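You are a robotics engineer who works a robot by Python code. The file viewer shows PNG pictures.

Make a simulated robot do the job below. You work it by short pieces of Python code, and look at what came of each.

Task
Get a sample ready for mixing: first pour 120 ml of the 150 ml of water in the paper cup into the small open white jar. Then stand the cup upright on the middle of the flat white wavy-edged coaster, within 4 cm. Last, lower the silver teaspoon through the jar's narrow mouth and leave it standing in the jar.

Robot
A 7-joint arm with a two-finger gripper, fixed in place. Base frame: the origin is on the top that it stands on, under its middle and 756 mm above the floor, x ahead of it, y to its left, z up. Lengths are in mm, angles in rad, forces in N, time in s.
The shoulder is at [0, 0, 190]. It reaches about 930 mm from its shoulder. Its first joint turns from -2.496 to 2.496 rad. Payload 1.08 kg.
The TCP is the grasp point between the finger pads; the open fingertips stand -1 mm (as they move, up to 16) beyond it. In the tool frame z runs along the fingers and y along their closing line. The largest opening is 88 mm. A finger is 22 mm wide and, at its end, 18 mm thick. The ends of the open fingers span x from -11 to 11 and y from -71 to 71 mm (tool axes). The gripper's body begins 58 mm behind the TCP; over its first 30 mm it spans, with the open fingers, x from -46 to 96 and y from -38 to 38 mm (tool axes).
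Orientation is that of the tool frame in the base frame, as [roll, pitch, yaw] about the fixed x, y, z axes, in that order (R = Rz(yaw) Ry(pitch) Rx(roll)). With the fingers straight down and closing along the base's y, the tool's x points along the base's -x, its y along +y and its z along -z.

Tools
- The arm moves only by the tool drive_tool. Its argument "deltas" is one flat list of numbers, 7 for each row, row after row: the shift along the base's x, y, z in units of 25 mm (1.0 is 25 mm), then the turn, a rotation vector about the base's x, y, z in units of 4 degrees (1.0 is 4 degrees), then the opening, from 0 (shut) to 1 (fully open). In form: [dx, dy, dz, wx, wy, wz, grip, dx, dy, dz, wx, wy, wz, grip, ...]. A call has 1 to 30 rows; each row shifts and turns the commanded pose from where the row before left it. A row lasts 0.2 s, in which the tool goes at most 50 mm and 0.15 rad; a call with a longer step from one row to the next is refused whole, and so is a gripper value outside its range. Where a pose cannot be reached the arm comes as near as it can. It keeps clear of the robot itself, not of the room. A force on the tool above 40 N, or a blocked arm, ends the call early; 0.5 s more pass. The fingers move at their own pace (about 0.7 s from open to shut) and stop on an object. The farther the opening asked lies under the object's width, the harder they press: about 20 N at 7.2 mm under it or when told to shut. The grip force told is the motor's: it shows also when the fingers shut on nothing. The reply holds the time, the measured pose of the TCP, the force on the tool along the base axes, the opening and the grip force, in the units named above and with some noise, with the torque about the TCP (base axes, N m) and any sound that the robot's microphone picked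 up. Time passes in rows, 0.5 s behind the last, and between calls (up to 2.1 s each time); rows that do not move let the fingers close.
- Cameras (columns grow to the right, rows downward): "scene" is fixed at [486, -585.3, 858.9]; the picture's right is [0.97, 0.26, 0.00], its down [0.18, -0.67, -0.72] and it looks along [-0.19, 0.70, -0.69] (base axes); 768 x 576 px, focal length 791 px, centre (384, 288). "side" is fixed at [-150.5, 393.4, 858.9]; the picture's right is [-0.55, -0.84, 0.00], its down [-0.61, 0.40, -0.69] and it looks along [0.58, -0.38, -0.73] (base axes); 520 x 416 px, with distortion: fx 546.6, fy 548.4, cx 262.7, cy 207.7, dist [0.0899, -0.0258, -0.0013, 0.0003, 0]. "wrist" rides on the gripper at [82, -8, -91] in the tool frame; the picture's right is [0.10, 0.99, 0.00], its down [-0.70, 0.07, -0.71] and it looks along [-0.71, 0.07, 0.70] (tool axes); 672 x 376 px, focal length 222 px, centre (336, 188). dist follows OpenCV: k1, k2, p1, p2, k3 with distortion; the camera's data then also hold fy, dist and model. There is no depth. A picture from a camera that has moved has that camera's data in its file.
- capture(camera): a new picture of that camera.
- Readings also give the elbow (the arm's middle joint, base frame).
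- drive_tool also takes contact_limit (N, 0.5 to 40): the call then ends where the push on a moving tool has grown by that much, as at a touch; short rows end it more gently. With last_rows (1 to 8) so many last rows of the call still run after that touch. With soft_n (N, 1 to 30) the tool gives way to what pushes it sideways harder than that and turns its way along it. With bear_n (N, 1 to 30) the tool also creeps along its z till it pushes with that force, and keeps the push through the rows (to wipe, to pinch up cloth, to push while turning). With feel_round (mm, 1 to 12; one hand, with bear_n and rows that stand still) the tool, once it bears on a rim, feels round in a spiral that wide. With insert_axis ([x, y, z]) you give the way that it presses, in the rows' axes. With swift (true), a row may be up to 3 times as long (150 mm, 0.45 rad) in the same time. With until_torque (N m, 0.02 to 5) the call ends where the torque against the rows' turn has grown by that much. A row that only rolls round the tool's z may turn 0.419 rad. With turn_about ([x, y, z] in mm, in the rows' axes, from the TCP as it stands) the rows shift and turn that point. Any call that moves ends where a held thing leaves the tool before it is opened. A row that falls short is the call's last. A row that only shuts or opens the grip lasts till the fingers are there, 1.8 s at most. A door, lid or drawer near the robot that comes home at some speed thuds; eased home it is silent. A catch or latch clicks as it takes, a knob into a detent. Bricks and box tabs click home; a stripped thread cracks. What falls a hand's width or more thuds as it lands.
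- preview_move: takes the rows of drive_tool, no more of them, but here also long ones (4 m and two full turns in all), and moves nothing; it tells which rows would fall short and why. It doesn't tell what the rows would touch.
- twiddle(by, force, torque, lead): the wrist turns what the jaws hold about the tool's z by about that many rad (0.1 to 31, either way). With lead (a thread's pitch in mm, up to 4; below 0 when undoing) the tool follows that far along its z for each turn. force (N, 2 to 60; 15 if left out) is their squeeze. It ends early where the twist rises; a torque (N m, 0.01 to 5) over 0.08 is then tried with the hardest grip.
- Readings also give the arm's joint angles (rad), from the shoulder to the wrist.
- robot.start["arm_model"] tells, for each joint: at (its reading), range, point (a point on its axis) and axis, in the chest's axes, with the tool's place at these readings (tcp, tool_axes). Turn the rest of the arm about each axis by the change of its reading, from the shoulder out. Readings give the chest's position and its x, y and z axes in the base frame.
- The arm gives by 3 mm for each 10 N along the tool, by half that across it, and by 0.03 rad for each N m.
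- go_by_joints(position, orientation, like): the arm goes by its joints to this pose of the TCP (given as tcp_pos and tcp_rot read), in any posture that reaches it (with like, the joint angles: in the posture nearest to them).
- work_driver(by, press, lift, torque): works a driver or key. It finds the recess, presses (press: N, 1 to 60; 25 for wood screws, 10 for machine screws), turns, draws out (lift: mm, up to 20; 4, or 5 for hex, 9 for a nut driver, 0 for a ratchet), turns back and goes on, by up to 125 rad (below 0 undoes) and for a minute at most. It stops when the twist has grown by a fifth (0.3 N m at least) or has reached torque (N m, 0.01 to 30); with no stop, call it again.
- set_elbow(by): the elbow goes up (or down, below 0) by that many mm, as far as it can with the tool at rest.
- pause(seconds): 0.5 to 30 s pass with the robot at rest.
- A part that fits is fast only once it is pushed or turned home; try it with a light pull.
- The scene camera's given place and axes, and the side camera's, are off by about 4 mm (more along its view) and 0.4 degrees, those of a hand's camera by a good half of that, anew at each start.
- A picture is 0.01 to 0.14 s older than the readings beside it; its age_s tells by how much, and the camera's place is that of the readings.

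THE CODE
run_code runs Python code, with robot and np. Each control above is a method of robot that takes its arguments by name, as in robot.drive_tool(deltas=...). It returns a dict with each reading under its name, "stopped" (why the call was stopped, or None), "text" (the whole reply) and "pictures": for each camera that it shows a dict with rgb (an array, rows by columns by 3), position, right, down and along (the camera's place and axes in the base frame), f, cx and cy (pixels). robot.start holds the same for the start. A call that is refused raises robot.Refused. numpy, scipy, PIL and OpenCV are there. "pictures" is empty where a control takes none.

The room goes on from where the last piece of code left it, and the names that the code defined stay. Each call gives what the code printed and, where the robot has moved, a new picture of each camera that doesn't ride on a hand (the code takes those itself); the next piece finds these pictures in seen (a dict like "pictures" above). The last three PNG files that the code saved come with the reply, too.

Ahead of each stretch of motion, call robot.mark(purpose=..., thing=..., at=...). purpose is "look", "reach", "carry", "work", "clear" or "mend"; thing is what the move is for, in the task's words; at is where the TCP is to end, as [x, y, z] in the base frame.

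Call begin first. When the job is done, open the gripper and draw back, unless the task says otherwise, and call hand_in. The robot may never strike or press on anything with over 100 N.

Request:
begin()

```text
The code runs in /workdir/runs/start0.
clock: 0.0
tcp_pos: [295.2, -156.0, 427.7]
tcp_rot: [3.14, 0.001, 3.141]
contact_force: [-0.3, 0.3, 0.4]
ft_torque: [0.02, -0.01, 0.04]
finger_gap: 87.8
gripper_force: 0.1
joint angles: [0.449, 0.044, 0.026, 0.337, -0.052, 0.555, -0.459]
elbow: [125.2, -71.8, 665.5]
chest position: [0.9, 0.2, 274.6]
chest axes: [[1.0, -0.0004, 0.0], [0.0004, 1.0, 0.0], [0.0, 0.0, 1.0]]
at 0 s; pictures: scene, side
```

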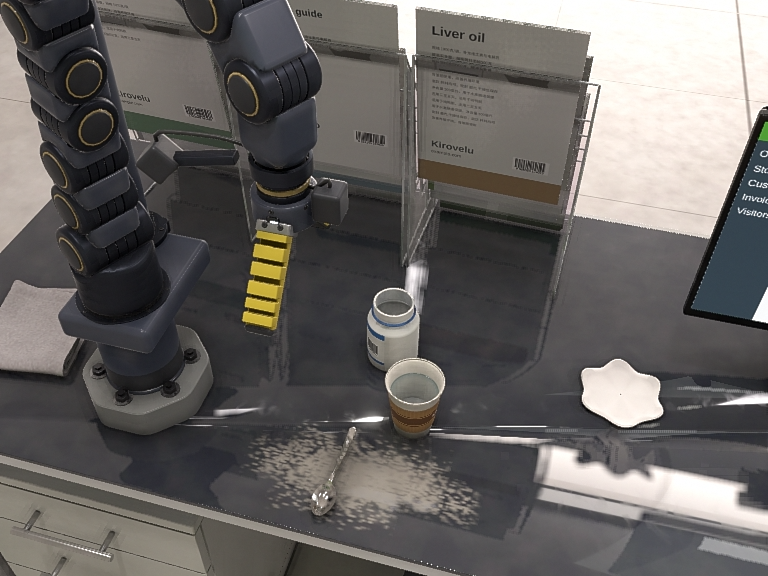

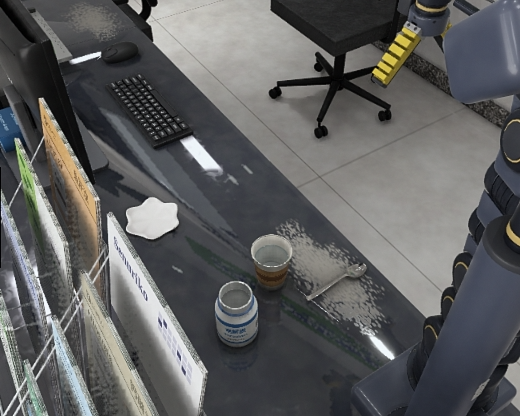

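```python
import os, json
from PIL import Image
print(os.getcwd())
s=robot.start
print(s.keys())
for k,v in s.items():
    if k!='pictures': print(k, v)
for c,p in s['pictures'].items():
    print(c,{k:(v if k!='rgb' else v.shape) for k,v in p.items()})
def crop(p,box,sc,name):
    im=Image.fromarray(p['rgb']).crop(box)
    im=im.resize((im.width*sc,im.height*sc),Image.LANCZOS); im.save(name)
crop(s['pictures']['scene'],(290,270,470,530),5,'a.png')
crop(s['pictures']['side'],(200,220,380,360),6,'b.png')
w=robot.capture(camera='wrist')
print(w['text'])
pw=w['pictures']['wrist']
print({k:(v if k!='rgb' else v.shape) for k,v in pw.items()})
crop(pw,(0,0,672,376),2,'c.png')
```

```text
/workdir/runs/start0
dict_keys(['stopped', 'text', 'clock', 'tcp_pos', 'tcp_rot', 'contact_force', 'ft_torque', 'finger_gap', 'gripper_force', 'joint angles', 'elbow', 'chest position', 'chest axes', 'pictures', 'arm_model'])
stopped None
text clock: 0.0
tcp_pos: [295.2, -156.0, 427.7]
tcp_rot: [3.14, 0.001, 3.141]
contact_force: [-0.3, 0.3, 0.4]
ft_torque: [0.02, -0.01, 0.04]
finger_gap: 87.8
gripper_force: 0.1
joint angles: [0.449, 0.044, 0.026, 0.337, -0.052, 0.555, -0.459]
elbow: [125.2, -71.8, 665.5]
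chest position: [0.9, 0.2, 274.6]
chest axes: [[1.0, -0.0004, 0.0], [0.0004, 1.0, 0.0], [0.0, 0.0, 1.0]]
clock 0.0
tcp_pos [295.2, -156.0, 427.7]
tcp_rot [3.14, 0.001, 3.141]
contact_force [-0.3, 0.3, 0.4]
ft_torque [0.02, -0.01, 0.04]
finger_gap 87.8
gripper_force 0.1
joint angles [0.449, 0.044, 0.026, 0.337, -0.052, 0.555, -0.459]
elbow [125.2, -71.8, 665.5]
chest position [0.9, 0.2, 274.6]
chest axes [[1.0, -0.0004, 0.0], [0.0004, 1.0, 0.0], [0.0, 0.0, 1.0]]
arm_model {'at': [0.44803, 0.04328, 0.02601, 0.3372, -0.05166, 0.55414, -0.4592], 'range': [[-2.46091, 2.46091], [-0.41888, 0.64577], [-0.62832, 0.62832], [-0.29671, 0.64577], [-2.86234, 2.86234], [-0.68068, 0.68068], [-3.00197, 3.00197]], 'point': [[0.0, 0.0, -85.0], [6.6, -3.2, 111.9], [19.0, -10.8, 223.0], [126.5, -73.0, 390.7], [176.5, -97.7, 395.8], [295.8, -156.8, 328.0], [295.8, -156.8, 268.0]], 'axis': [[0.0, 0.0, -1.0], [1.2998, 2.7038, 0.0], [1.7874, -0.8592, -0.2591], [1.755, 3.5885, 0.2065], [0.8925, -0.4417, 0.0916], [1.3308, 2.6887, 0.0005], [0.0001, 0.0001, -1.0]], 'slides': [False, False, False, False, False, False, False], 'tcp': [295.8, -156.7, 153.1], 'tool_axes': [[-1.0, 0.0004, -0.0001], [0.0004, 1.0, 0.0001], [0.0001, 0.0001, -1.0]]}
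scene {'position': array([ 486. , -585.3,  858.9]), 'right': array([0.9651, 0.262 , 0.    ]), 'down': array([ 0.1816, -0.669 , -0.7208]), 'along': array([-0.1888,  0.6956, -0.6932]), 'f': 791.3, 'cx': 384.0, 'cy': 288.0, 'age_s': 0.049, 'rgb': (576, 768, 3)}
wrist {'position': array([ 213.3, -165.1,  521. ]), 'right': array([-0.1018,  0.9948,  0.001 ]), 'down': array([0.7012, 0.071 , 0.7094]), 'along': array([ 0.7057,  0.0729, -0.7048]), 'f': 222.3, 'cx': 336.0, 'cy': 188.0, 'age_s': 0.043, 'rgb': (376, 672, 3)}
side {'position': array([-150.5,  393.4,  858.9]), 'right': array([-0.5468, -0.8373,  0.    ]), 'down': array([-0.6072,  0.3965, -0.6886]), 'along': array([ 0.5765, -0.3765, -0.7252]), 'f': 546.6, 'cx': 262.7, 'cy': 207.7, 'fy': 548.4, 'dist': array([ 0.0899, -0.0258, -0.0013,  0.0003,  0.    ]), 'model': 'radial', 'age_s': 0.026, 'rgb': (416, 520, 3)}
taken
{'position': array([ 213.3, -165.1,  521. ]), 'right': array([-0.1018,  0.9948,  0.001 ]), 'down': array([0.7012, 0.071 , 0.7094]), 'along': array([ 0.7057,  0.0729, -0.7048]), 'f': 222.3, 'cx': 336.0, 'cy': 188.0, 'age_s': 0.043, 'rgb': (376, 672, 3)}
at 0 s; pictures: a.png, b.png, c.png
```

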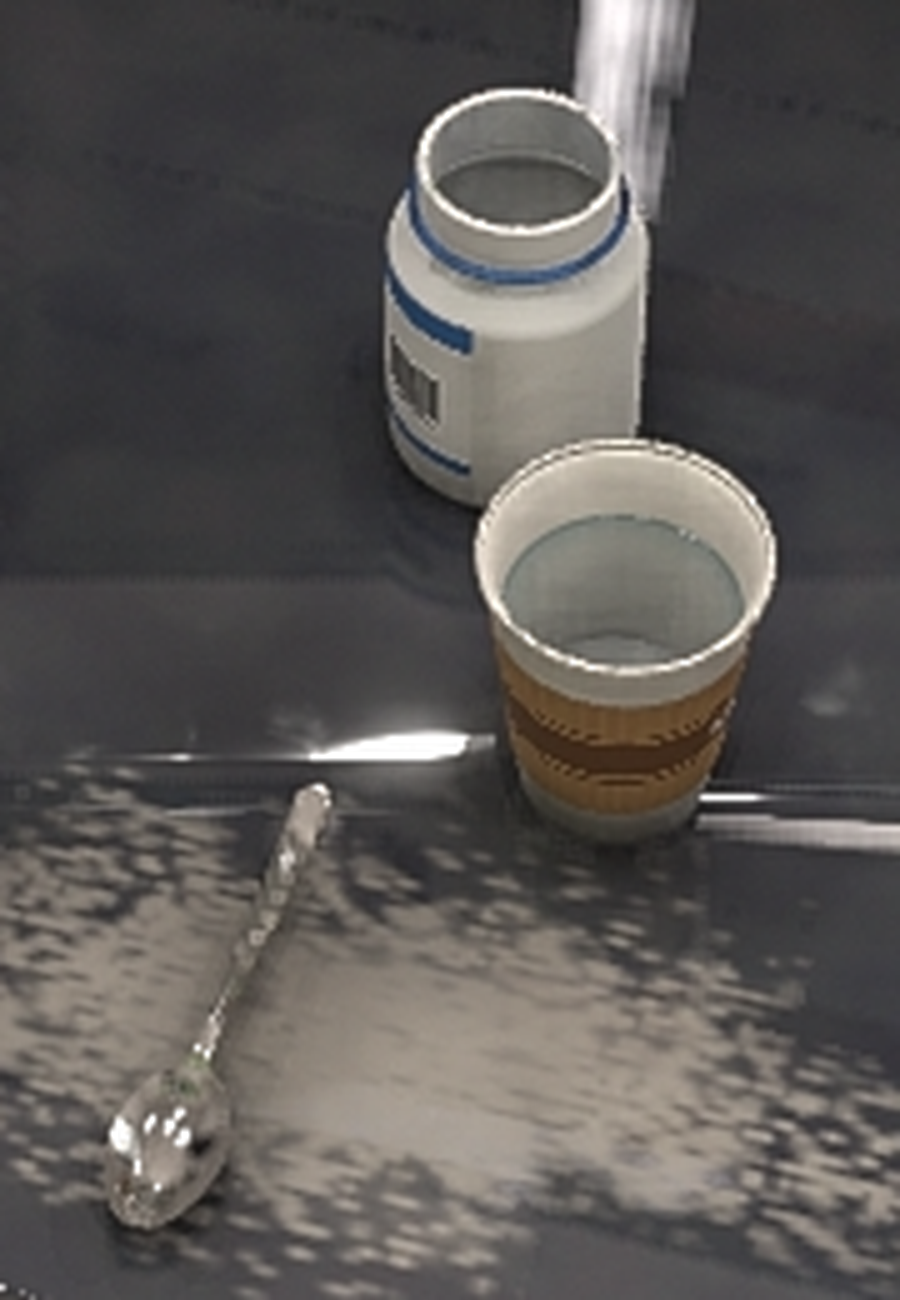

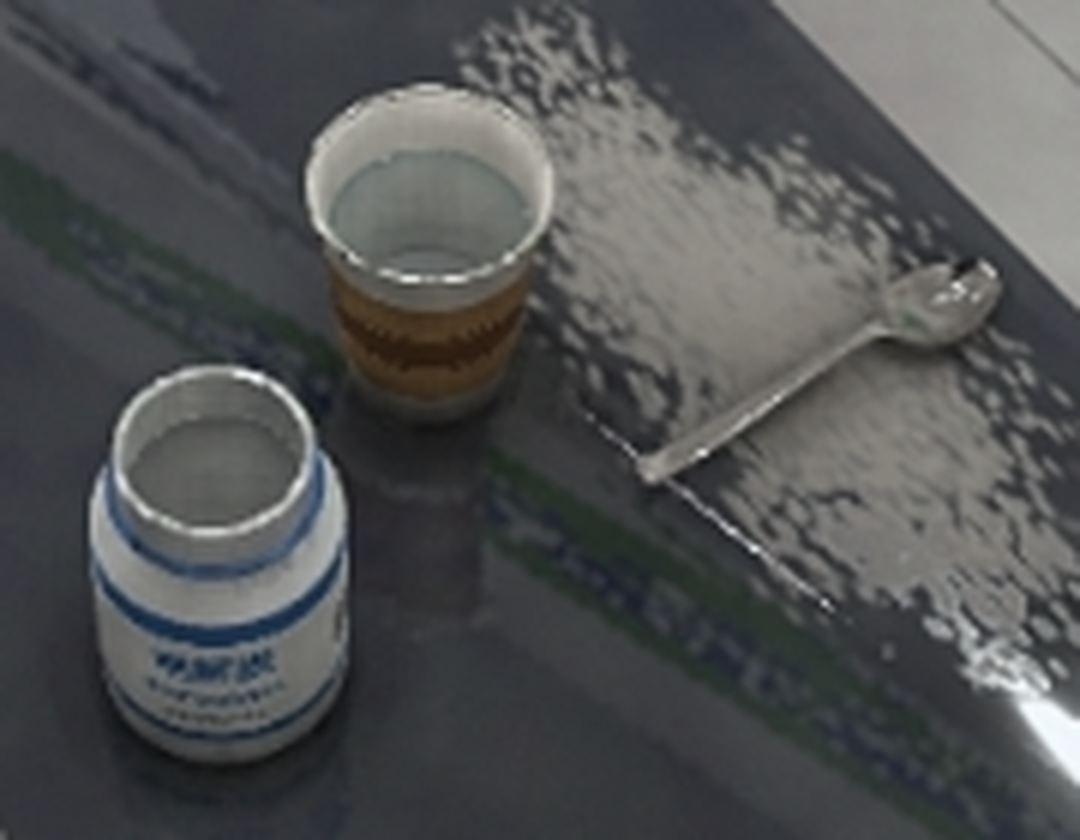

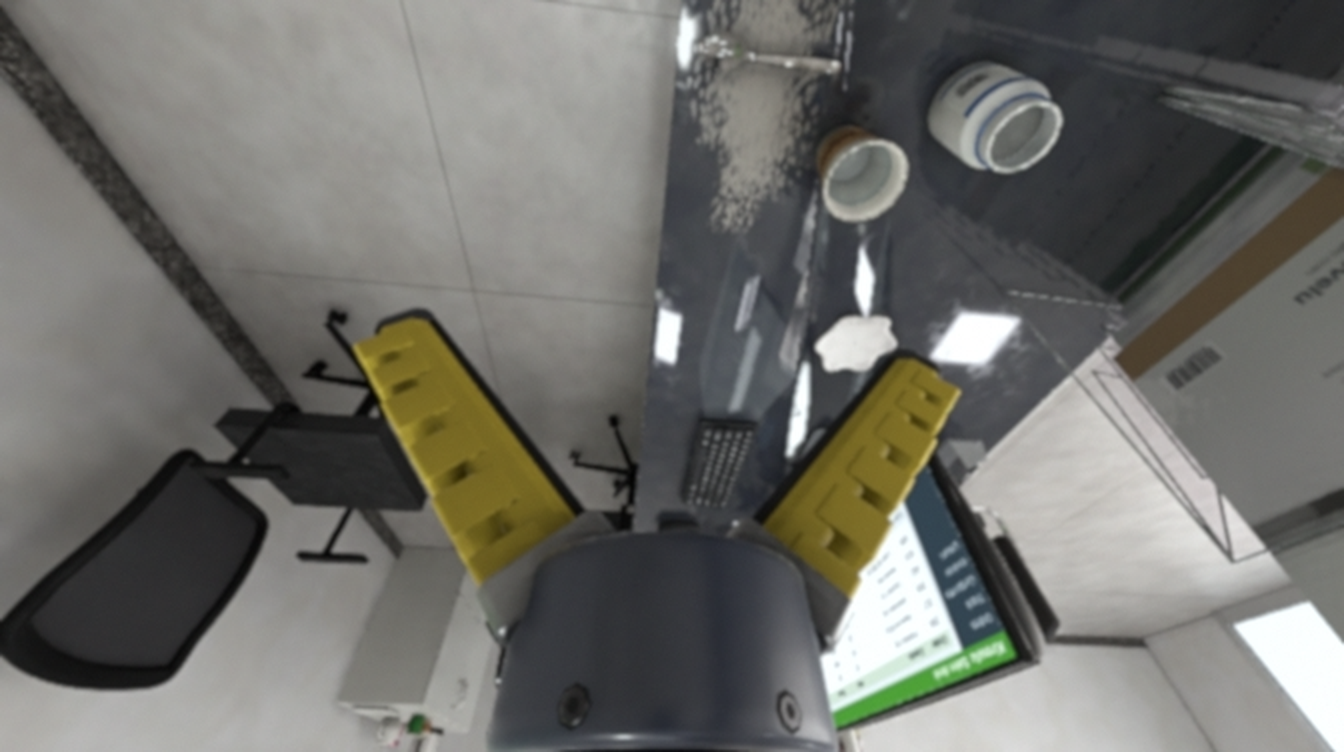

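```python
import cv2
from scipy.spatial.transform import Rotation as Rot
from scipy.optimize import least_squares
def proj(p,X):
    X=np.atleast_2d(np.array(X,float))-p['position']
    x=X@p['right']/(X@p['along']); y=X@p['down']/(X@p['along'])
    if 'dist' in p:
        k1,k2,p1,p2,k3=p['dist']; r2=x*x+y*y; f=1+k1*r2+k2*r2**2+k3*r2**3
        x,y=x*f+2*p1*x*y+p2*(r2+2*x*x), y*f+p1*(r2+2*y*y)+2*p2*x*y
    return np.c_[p['cx']+p['f']*x,p['cy']+p.get('fy',p['f'])*y]
def ray(p,uv):
    K=np.array([[p['f'],0,p['cx']],[0,p.get('fy',p['f']),p['cy']],[0,0,1.]])
    x,y=cv2.undistortPoints(np.array([[uv]],float),K,np.array(p.get('dist',np.zeros(5)),float))[0,0]
    d=p['along']+x*p['right']+y*p['down']; return d/np.linalg.norm(d)
def onz(p,uv,z=0):
    d=ray(p,uv); return p['position']+d*(z-p['position'][2])/d[2]
def tri(obs):
    A=np.zeros((3,3));b=np.zeros(3)
    for p,uv in obs:
        d=ray(p,uv);M=np.eye(3)-np.outer(d,d);A+=M;b+=M@p['position']
    X=np.linalg.solve(A,b)
    return X,[np.round(proj(p,X)[0]-uv,1) for p,uv in obs]
def avgcap(cam,n=8):
    ps=[robot.capture(camera=cam)['pictures'][cam] for i in range(n)]
    p=dict(ps[-1]); p['rgb']=np.mean([q['rgb'].astype(float) for q in ps],0).round().astype(np.uint8)
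    for k in ['position','right','down','along']: p[k]=np.mean([q[k] for q in ps],0)
    return p
P0={c:avgcap(c) for c in ['scene','side','wrist']}
from PIL import ImageDraw
def gcrop(p,box,sc,name,pts=None,step=10,gamma=1):
    a=p['rgb']
    if gamma!=1: a=(255*(a/255.)**gamma).astype(np.uint8)
    im=Image.fromarray(a).crop(box); im=im.resize((im.width*sc,im.height*sc),Image.BICUBIC)
    d=ImageDraw.Draw(im)
    if step:
      for u in range((box[0]//step+1)*step,box[2],step):
        x=(u-box[0]+.5)*sc; d.line([x,0,x,8],fill=(255,255,0)); d.text((x+2,8),str(u),fill=(255,255,0))
      for v in range((box[1]//step+1)*step,box[3],step):
        y=(v-box[1]+.5)*sc; d.line([0,y,8,y],fill=(255,255,0)); d.text((10,y-5),str(v),fill=(255,255,0))
    if pts is not None:
        for u,v in pts:
            x=(u-box[0]+.5)*sc;y=(v-box[1]+.5)*sc; d.ellipse([x-1.2,y-1.2,x+1.2,y+1.2],fill=(255,0,0))
    im.save(name)
gcrop(P0['scene'],(350,280,460,450),8,'a.png')
gcrop(P0['side'],(205,225,305,355),10,'b.png')
gcrop(P0['wrist'],(335,10,545,130),7,'c.png')
print(robot.capture(camera='scene').keys())
```

```text
dict_keys(['stopped', 'text', 'taken', 'pictures'])
at 0 s; pictures: a.png, b.png, c.png
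```

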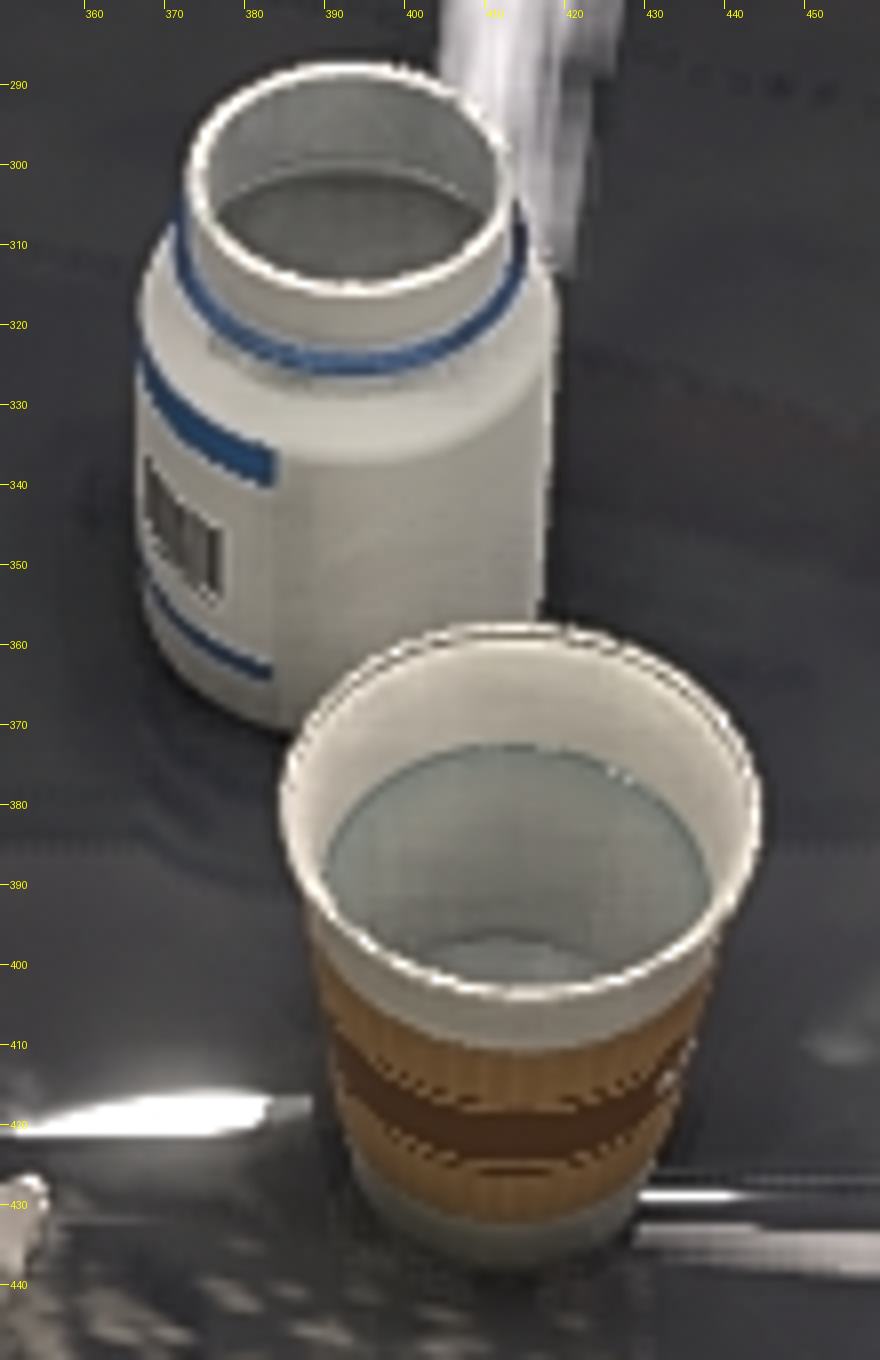

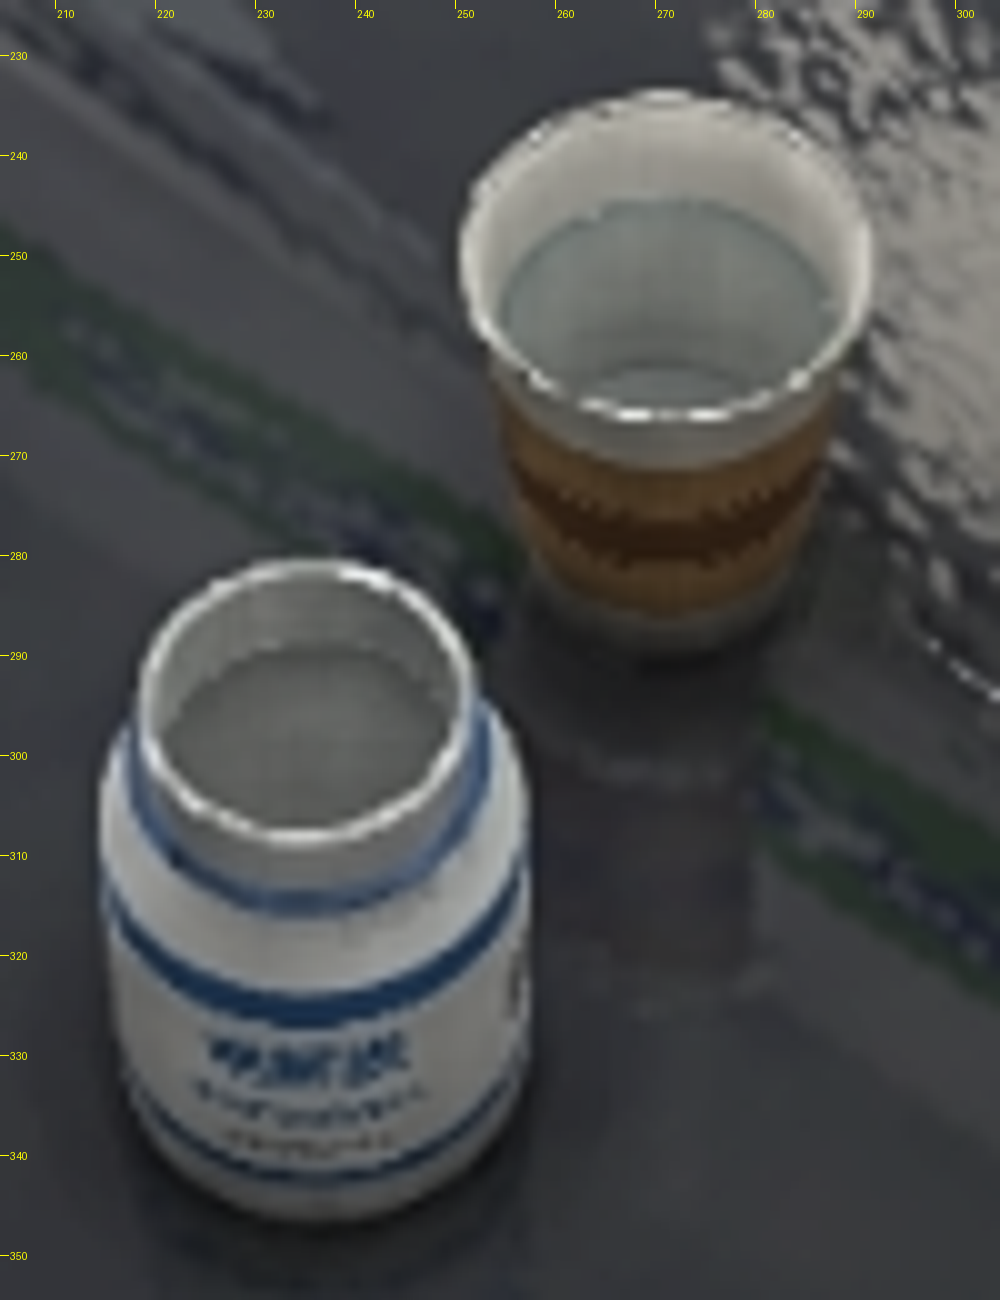

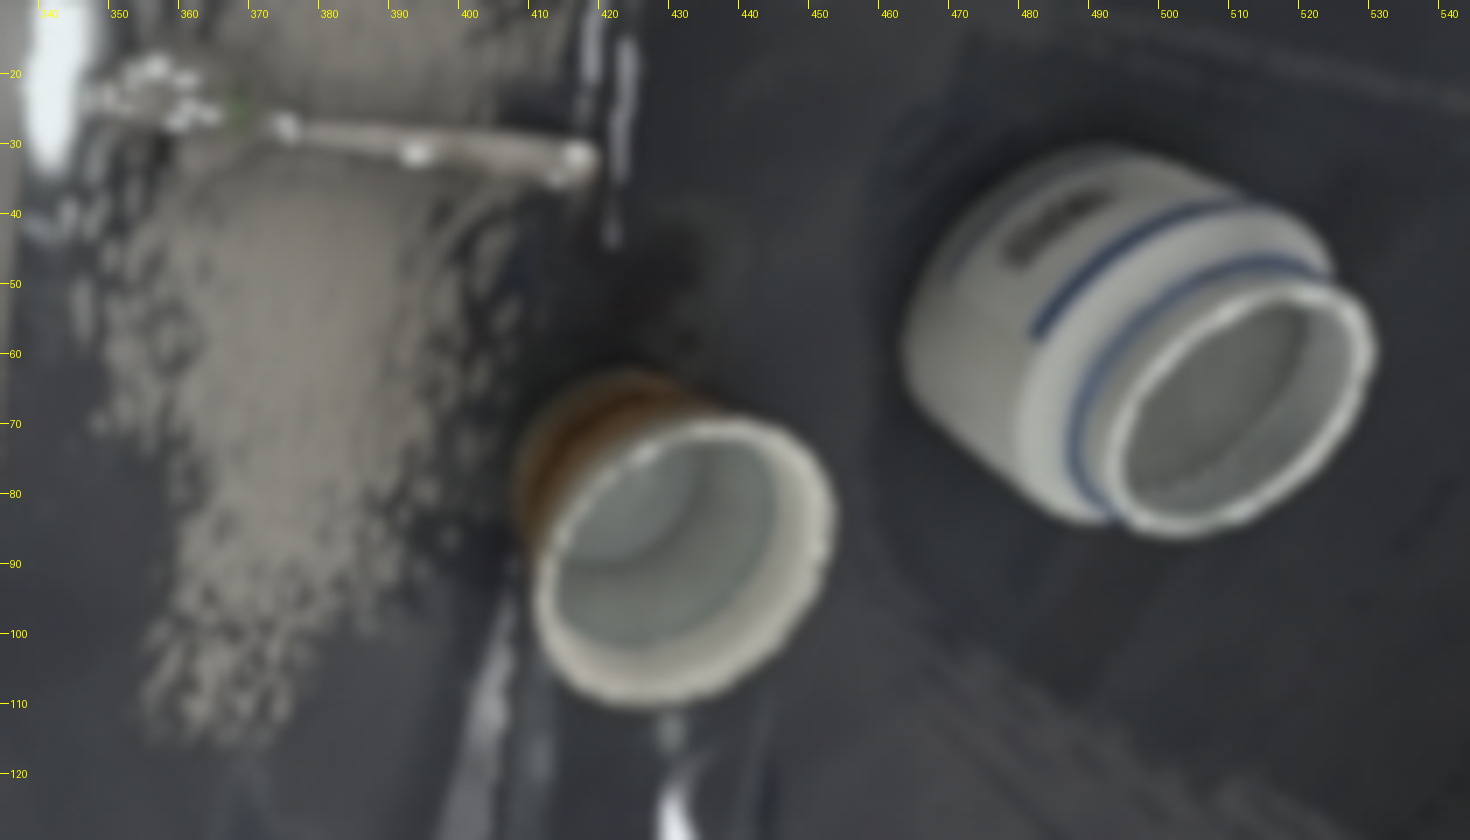

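```python
def U(pts,box,sc): return np.array(pts,float)/sc+np.array(box[:2])-.5
th=np.linspace(0,2*np.pi,720,endpoint=False)
def circ(c,r,t=th): return np.c_[c[0]+r*np.cos(t),c[1]+r*np.sin(t),np.full(len(t),c[2])]
def cres(p,c,r,uv):
    # signed residual in px approx
    out=[]
    pr=proj(p,circ(c,r))
    cc=pr.mean(0)
    for q in uv:
        d=np.linalg.norm(pr-q,axis=1); i=d.argmin()
        t=pr[(i+1)%len(pr)]-pr[i-1]; n=np.array([t[1],-t[0]]);n/=np.linalg.norm(n)
        if n@(pr[i]-cc)<0:n=-n
        out.append(n@(q-pr[i]))
    return np.array(out)
from scipy.ndimage import map_coordinates, gaussian_filter
def edgepts(p,c,r,ts,rng=2.0,mode='ridge'):
    g=p['rgb'].astype(float).mean(2)
    pr=proj(p,circ(c,r,ts)); pr2=proj(p,circ(c,r+.1,ts)); pa=proj(p,circ(c,r,ts+.01))
    out=[]
    for a,b,e in zip(pr,pr2,pa):
        t=e-a;n=np.array([t[1],-t[0]]);n/=np.linalg.norm(n)
        if n@(b-a)<0:n=-n
        s=np.arange(-rng,rng+.01,.05)
        f=lambda s: map_coordinates(g,[a[1]+s*n[1],a[0]+s*n[0]],order=3,mode='nearest') 
        v=f(s) if mode=='ridge' else (f(s-.5)-f(s+.5) if mode=='out' else f(s+.5)-f(s-.5))
        out.append(a+s[v.argmax()]*n)
    return np.array(out)
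bs=(350,280);bd=(205,225);bw=(335,10)
jar={'scene':U([(196,168),(350,69),(505,175),(350,289),(240,98),(465,100),(240,255),(460,255)],bs,8),
 'side':U([(147,705),(310,568),(467,695),(305,837),(200,598),(420,600),(190,800),(420,795)],bd,10),
 'wrist':U([(1300,290),(1367,350),(1180,527),(1117,470),(1200,330),(1290,478)],bw,7)}
cup={'scene':U([(279,800),(520,621),(763,810),(520,1000),(350,672),(700,682),(350,935),(690,945)],bs,8),
 'side':U([(459,255),(665,89),(873,255),(665,422),(520,138),(810,137),(520,375),(815,372)],bd,10),
 'wrist':U([(720,417),(836,520),(640,708),(536,595),(600,470),(780,650)],bw,7)}
def fitc(obs,x0,cams,P=P0):
    f=lambda x: np.concatenate([cres(P[c],x[:3],x[3],obs[c]) for c in cams])
    r=least_squares(f,x0,diff_step=1e-3,loss='soft_l1'); return r.x.round(1),np.sqrt(np.mean(r.fun**2)).round(2)
for nm,o,x0 in [('jar',jar,[290,150,100,27]),('cup',cup,[340,60,90,38])]:
    for cams in [['scene','side'],['scene','wrist'],['side','wrist'],['scene','side','wrist']]:
        print(nm,cams,fitc(o,x0,cams))
print('coaster',tri([(P0['scene'],(621.5,393)),(P0['side'],(151.5,218)),(P0['wrist'],(427.5,171.5))]))
print('spoon end',tri([(P0['scene'],(353.5,427)),(P0['side'],(306.5,298.5)),(P0['wrist'],(419.5,32.5))]))
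gcrop(P0['scene'],(295,415,375,525),10,'a.png')
gcrop(P0['side'],(295,250,375,310),14,'b.png')
gcrop(P0['scene'],(570,345,675,440),10,'c.png')
```

```text
jar ['scene', 'side'] (array([302.5, 146.7, 109.2,  26.5]), np.float64(1.54))
jar ['scene', 'wrist'] (array([304. , 134.7, 121.3,  25.7]), np.float64(0.77))
jar ['side', 'wrist'] (array([308.3, 148.1, 106.5,  26.6]), np.float64(0.16))
jar ['scene', 'side', 'wrist'] (array([305.7, 147.2, 108.4,  26.6]), np.float64(1.73))
cup ['scene', 'side'] (array([358.4,  36.1,  91.4,  37.9]), np.float64(1.77))
cup ['scene', 'wrist'] (array([359.2,  28.2, 101.1,  37.4]), np.float64(0.89))
cup ['side', 'wrist'] (array([366.2,  37.1,  87.7,  38.8]), np.float64(0.52))
cup ['scene', 'side', 'wrist'] (array([360.4,  35.8,  92.1,  38.4]), np.float64(1.72))
coaster (array([626.47193183, 160.1654511 ,   5.93912717]), [array([ 4.2, -1.6]), array([2.1, 0.7]), array([ 0.6, -0.7])])
spoon end (array([287.59785508,   6.71114664,   5.48451122]), [array([2.8, 0.2]), array([1.6, 0.2]), array([ 1. , -0.9])])
at 0 s; pictures: a.png, b.png, c.png
```

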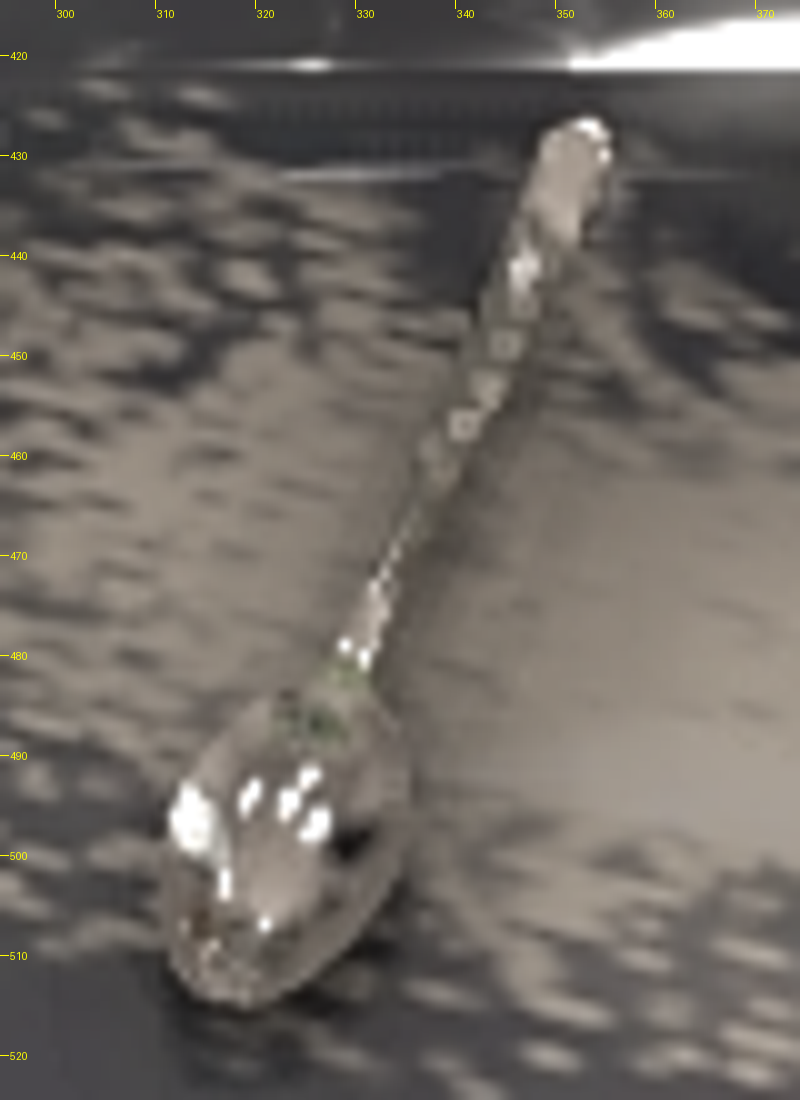

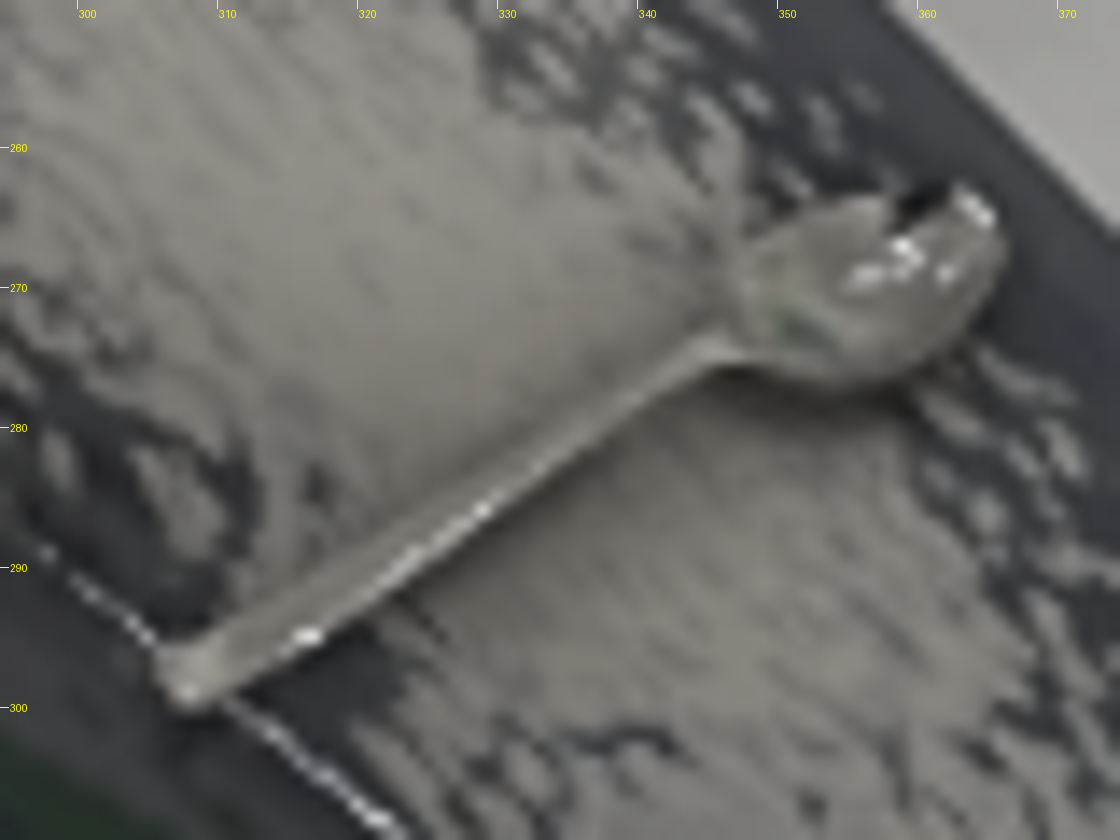

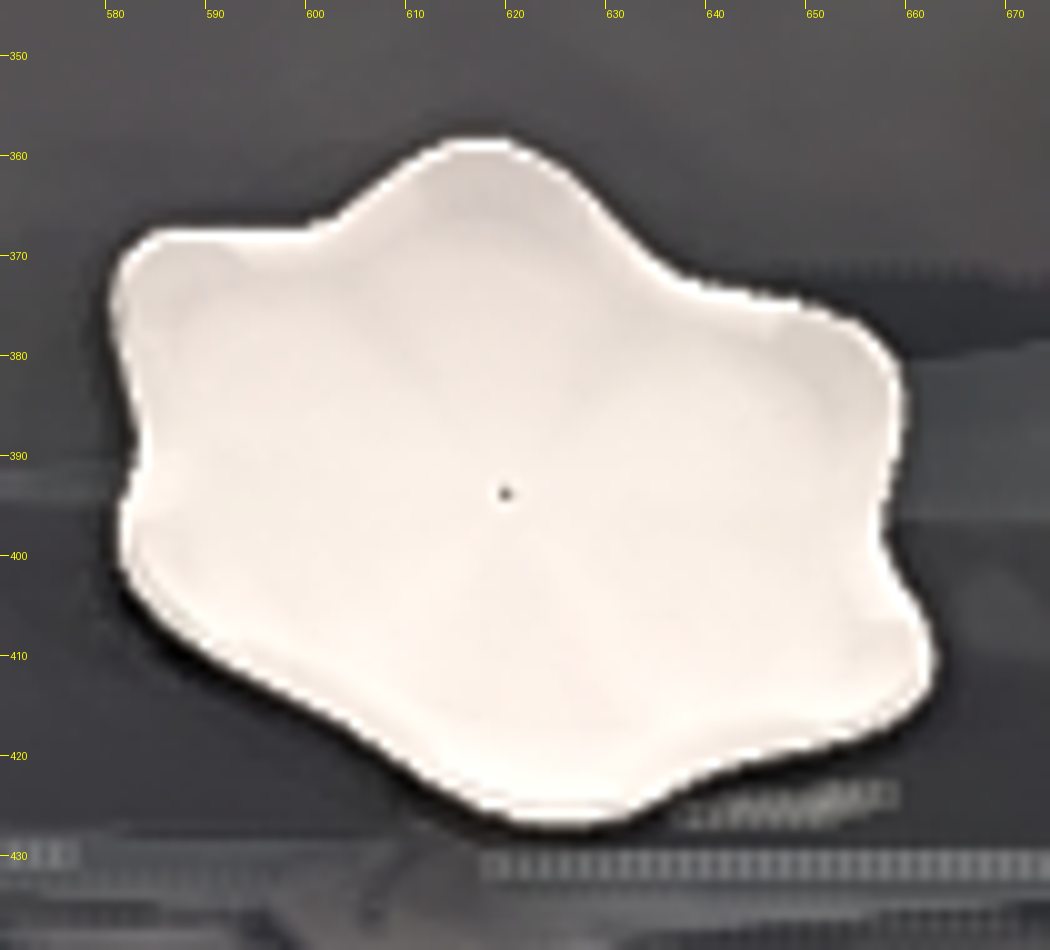

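```python
tcp0=np.array(s['tcp_pos']);R0=Rot.from_euler('xyz',s['tcp_rot']).as_matrix()
def ontool(p,uv,xt,tcp,R):
    o=R.T@(p['position']-tcp); d=R.T@ray(p,uv); return o+d*(xt-o[0])/d[0]
for nm,uv in [('Lin base',(585,515)),('Lin tip',(428,315)),('Lout tip',(355,345)),('Lout base',(480,585)),('Rin base',(755,515)),('Rin tip',(897,352)),('Rout tip',(960,392)),('Rout base',(855,597))]:
    print(nm,ontool(P0['wrist'],np.array(uv)/2-.5,11,tcp0,R0).round(1))
gcrop(P0['scene'],(120,60,370,350),4,'a.png',step=20,gamma=.7)
gcrop(P0['wrist'],(160,140,500,376),4,'b.png',step=20,gamma=.7)
gcrop(P0['side'],(350,0,520,130),7,'c.png',step=20,gamma=.7)
for nm,uv in [('rack foot L',(405,265)),('rack foot R',(556,295)),('rack foot 2',(243,235)),('monitor corner',(684,312)),('edge',(0,455)),('edge',(470,576))]:
    print(nm,onz(P0['scene'],uv).round())
```

```text
Lin base [ 11.  -16.7 -56.9]
Lin tip [ 11.  -60.9  -7.6]
Lout tip [ 11.  -71.7 -19.8]
Lout base [ 11.  -30.4 -68.8]
Rin base [ 11.   12.8 -55.3]
Rin tip [11.  56.7 -7.4]
Rout tip [ 11.   67.6 -20.5]
Rout base [ 11.   27.1 -68.5]
rack foot L [271. 337.  -0.]
rack foot R [514. 331.  -0.]
rack foot 2 [-11. 339.   0.]
monitor corner [705. 345.   0.]
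edge [-143. -151.    0.]
edge [ 470. -153.    0.]
at 0 s; pictures: a.png, b.png, c.png
```

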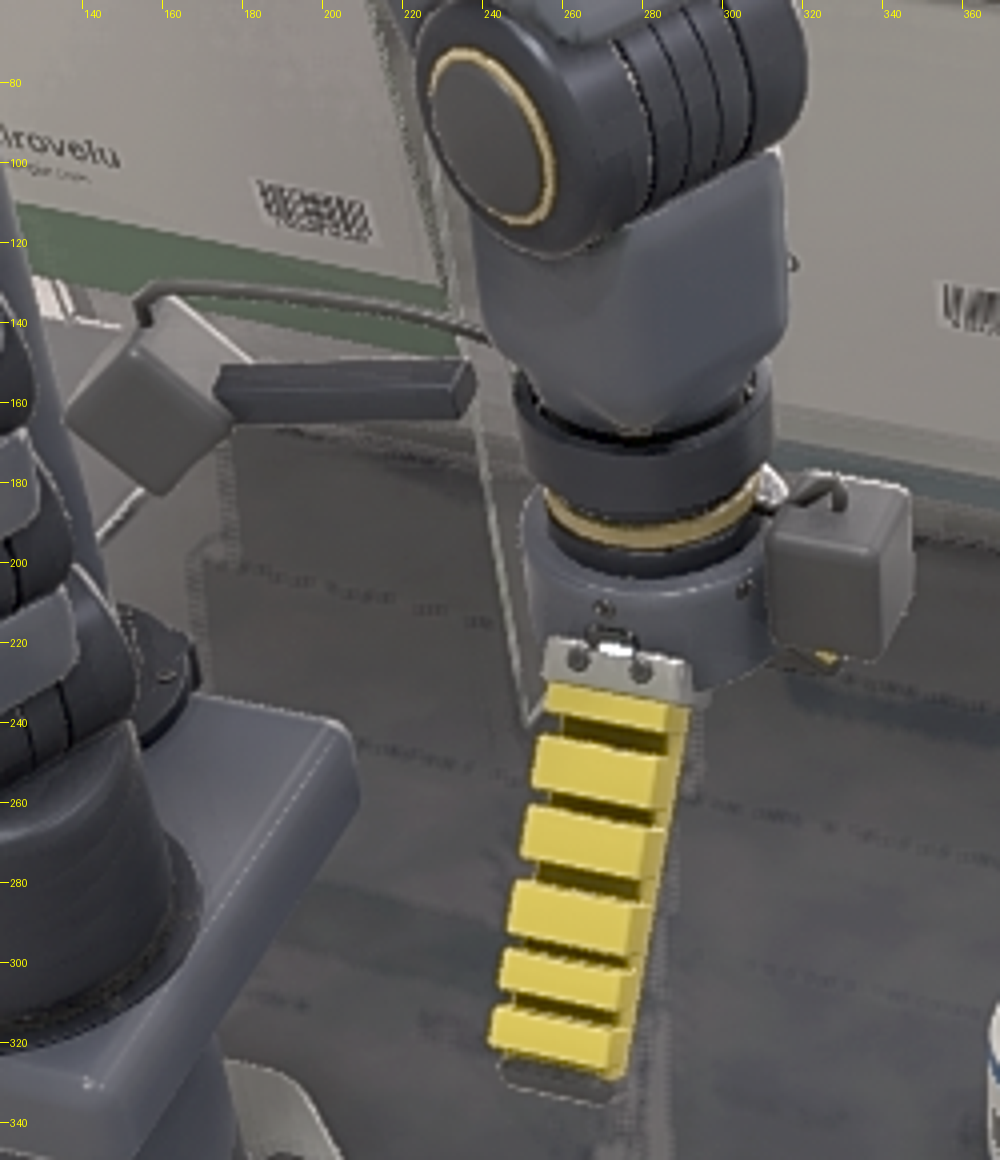

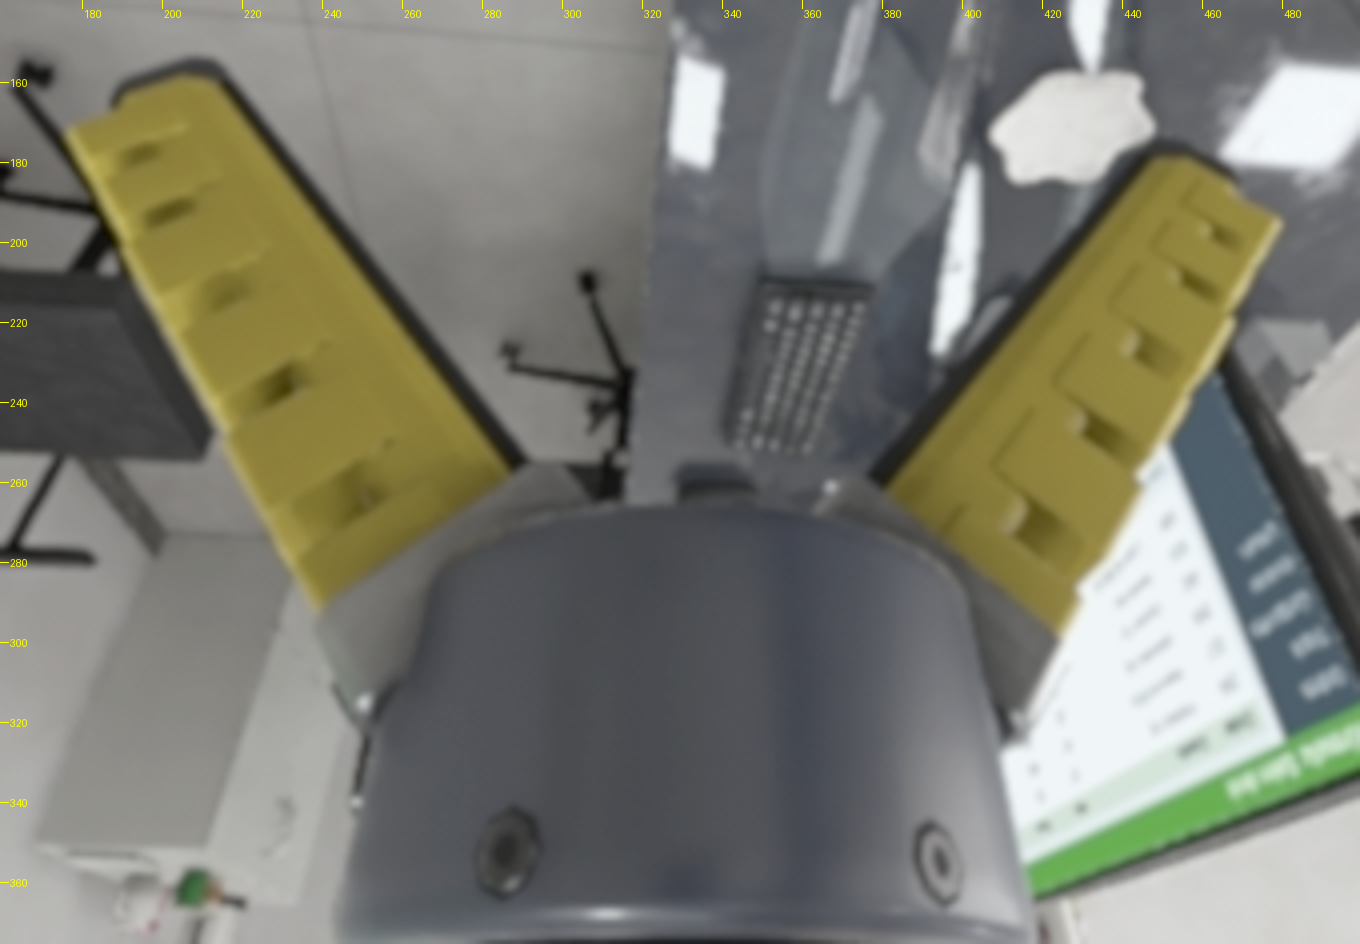

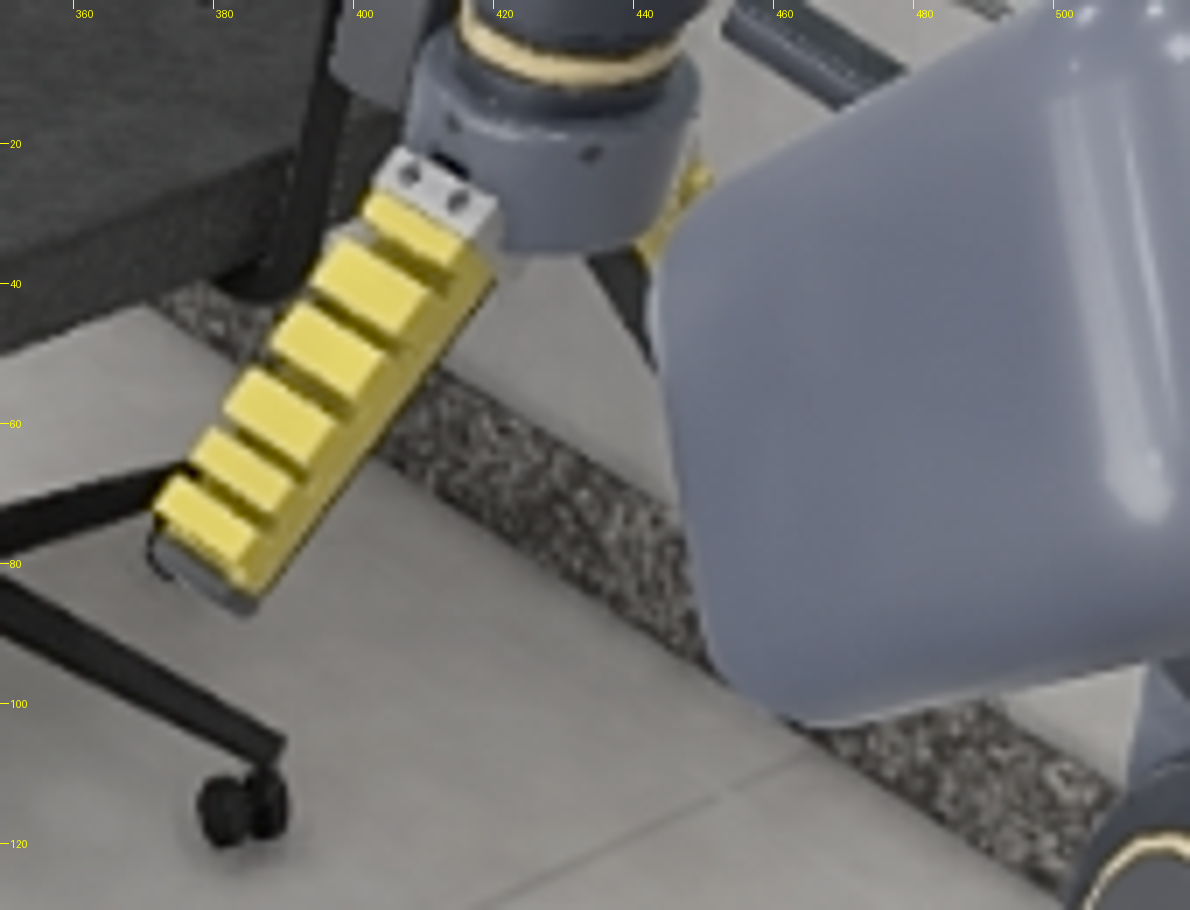

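```python
def Rtool(psi,phi,roll=0):
    psi,phi=np.radians([psi,phi])
    z=np.array([np.cos(phi)*np.cos(psi),np.cos(phi)*np.sin(psi),-np.sin(phi)])
    x=np.array([np.sin(phi)*np.cos(psi),np.sin(phi)*np.sin(psi),np.cos(phi)])
    return np.c_[x,np.cross(z,x),z]@Rot.from_euler('z',roll,degrees=True).as_matrix()
def mkrows(p0,Ra,poses):
    rows=[];p=np.array(p0,float);R=Ra
    for q,Rq,g in poses:
        rows+=list((np.array(q)-p)/25)+list(np.degrees(Rot.from_matrix(Rq@R.T).as_rotvec())/4)+[g]
        p=np.array(q,float);R=Rq
    return [float(v) for v in rows]
def hv(psi): return np.array([np.cos(np.radians(psi)),np.sin(np.radians(psi)),0])
CUP=np.array([362,35,0.]);JAR=np.array([306,147,107.]);COA=np.array([626,160,0.])
def prev(poses,p0=None,Ra=None):
    try:
        r=robot.preview_move(deltas=mkrows(tcp0 if p0 is None else p0,R0 if Ra is None else Ra,poses)); return r
    except robot.Refused as e: return {'text':'REFUSED '+str(e)}
for psi in [45,70]:
  for phi in [5,15]:
    g=CUP-12*hv(psi)+[0,0,60]
    r=prev([([310,-120,250],Rtool(120,55),1),(g-70*hv(psi)+[0,0,20],Rtool(psi,phi),1),(g,Rtool(psi,phi),1),(g+[100,0,60],Rtool(35,phi),1),(COA-12*hv(20)+[0,0,66],Rtool(20,phi),1)])
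    print(psi,phi,r['text'])
print(r.keys())
```

```text
45 5 every row is in reach
45 15 every row is in reach
70 5 every row is in reach
70 15 every row is in reach
dict_keys(['stopped', 'text', 'every row is in reach', 'pictures'])
at 0 s; pictures: scene, side
```

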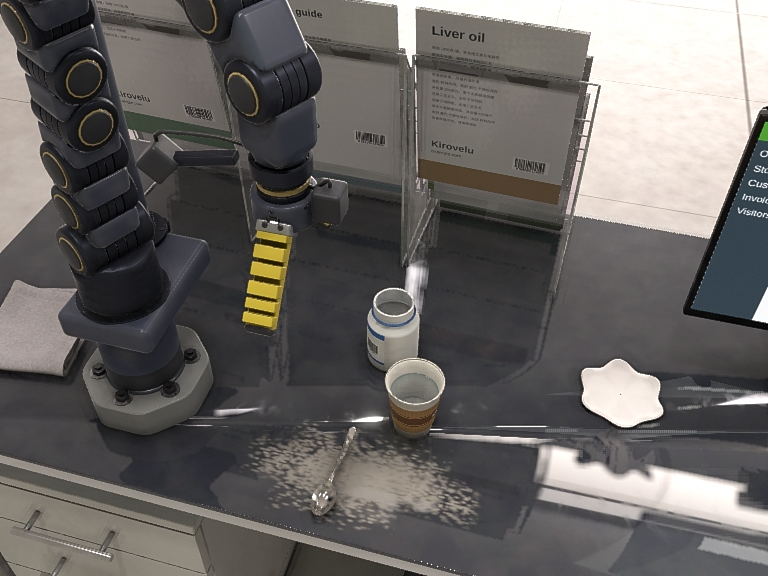

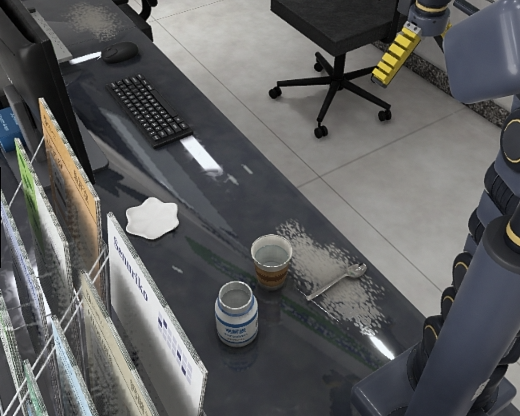

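```python
from scipy.interpolate import CubicSpline, PchipInterpolator
from scipy.spatial.transform import RotationSpline
def Rax(psi,deg): return Rot.from_rotvec(np.radians(deg)*np.cross([0,0,1.],hv(psi))).as_matrix()
phi=6
for psi in [50,60,70,80]:
    g=CUP-12*hv(psi)+[0,0,60]; Rg=Rtool(psi,phi)
    lip_t=Rg.T@(CUP+37*hv(psi)+[0,0,90]-g)
    ps=[([310,-120,250],Rtool(120,55),1),(g-70*hv(psi)+[0,0,20],Rg,1),(g,Rg,1),(g+[0,0,70],Rg,1)]
    for t,back,z in [(0,45,150),(15,30,140),(35,12,128),(55,12,122),(80,12,120),(40,20,135),(0,45,160)]:
        R=Rtool(psi,phi+t); ps.append((np.array([*JAR[:2],z])-back*hv(psi)-R@lip_t,R,1))
    ps+=[([450,70,130],Rtool(40,phi),1),(COA-12*hv(25)+[0,0,100],Rtool(25,phi),1),(COA-12*hv(25)+[0,0,60],Rtool(25,phi),1),(COA-90*hv(25)+[0,0,75],Rtool(25,phi),1)]
    print(psi,prev(ps)['text'])
for pc in [10,15,20,30,40,50]:
  for ex in [0,25,50]:
    r=prev(ps[:4]+[([450,70,130],Rtool(40,phi),1),(COA+(ex-12)*hv(14)+[0,0,60],Rtool(pc,phi),1)])
    print(pc,ex,r['text'][:200])
```

```text
50 would fall short: row 5, 6, 7, 8, 9, 10, 11, 12 (row 5: joint 4 at its end (1 is at the shoulder); short by 55.0 mm and 0.0 rad; another posture of the arm reaches the last pose)
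60 would fall short: row 6, 7, 8, 9, 10, 11 (row 6: joint 4 at its end (1 is at the shoulder); short by 9.0 mm and 0.227 rad; another posture of the arm reaches the last pose)
70 would fall short: row 7, 8, 9, 10, 11 (row 7: joint 4 at its end (1 is at the shoulder); short by 13.0 mm and 0.262 rad; another posture of the arm reaches the last pose)
80 every row is in reach
10 0 would fall short: row 6 (row 6: joint 5 at its end (1 is at the shoulder); short by 5.0 mm and 0.017 rad; another posture of the arm reaches the last pose)
10 25 would fall short: row 6 (row 6: joint 5 at its end (1 is at the shoulder); short by 12.0 mm and 0.035 rad; another posture of the arm reaches the last pose)
10 50 would fall short: row 6 (row 6: joint 5 at its end (1 is at the shoulder); short by 21.0 mm and 0.052 rad; another posture of the arm reaches the last pose)
15 0 every row is in reach
15 25 every row is in reach
15 50 every row is in reach
20 0 every row is in reach
20 25 every row is in reach
20 50 every row is in reach
30 0 every row is in reach
30 25 every row is in reach
30 50 every row is in reach
40 0 every row is in reach
40 25 every row is in reach
40 50 every row is in reach
50 0 every row is in reach
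50 25 every row is in reach
50 50 every row is in reach
at 0 s; pictures: scene, side
```

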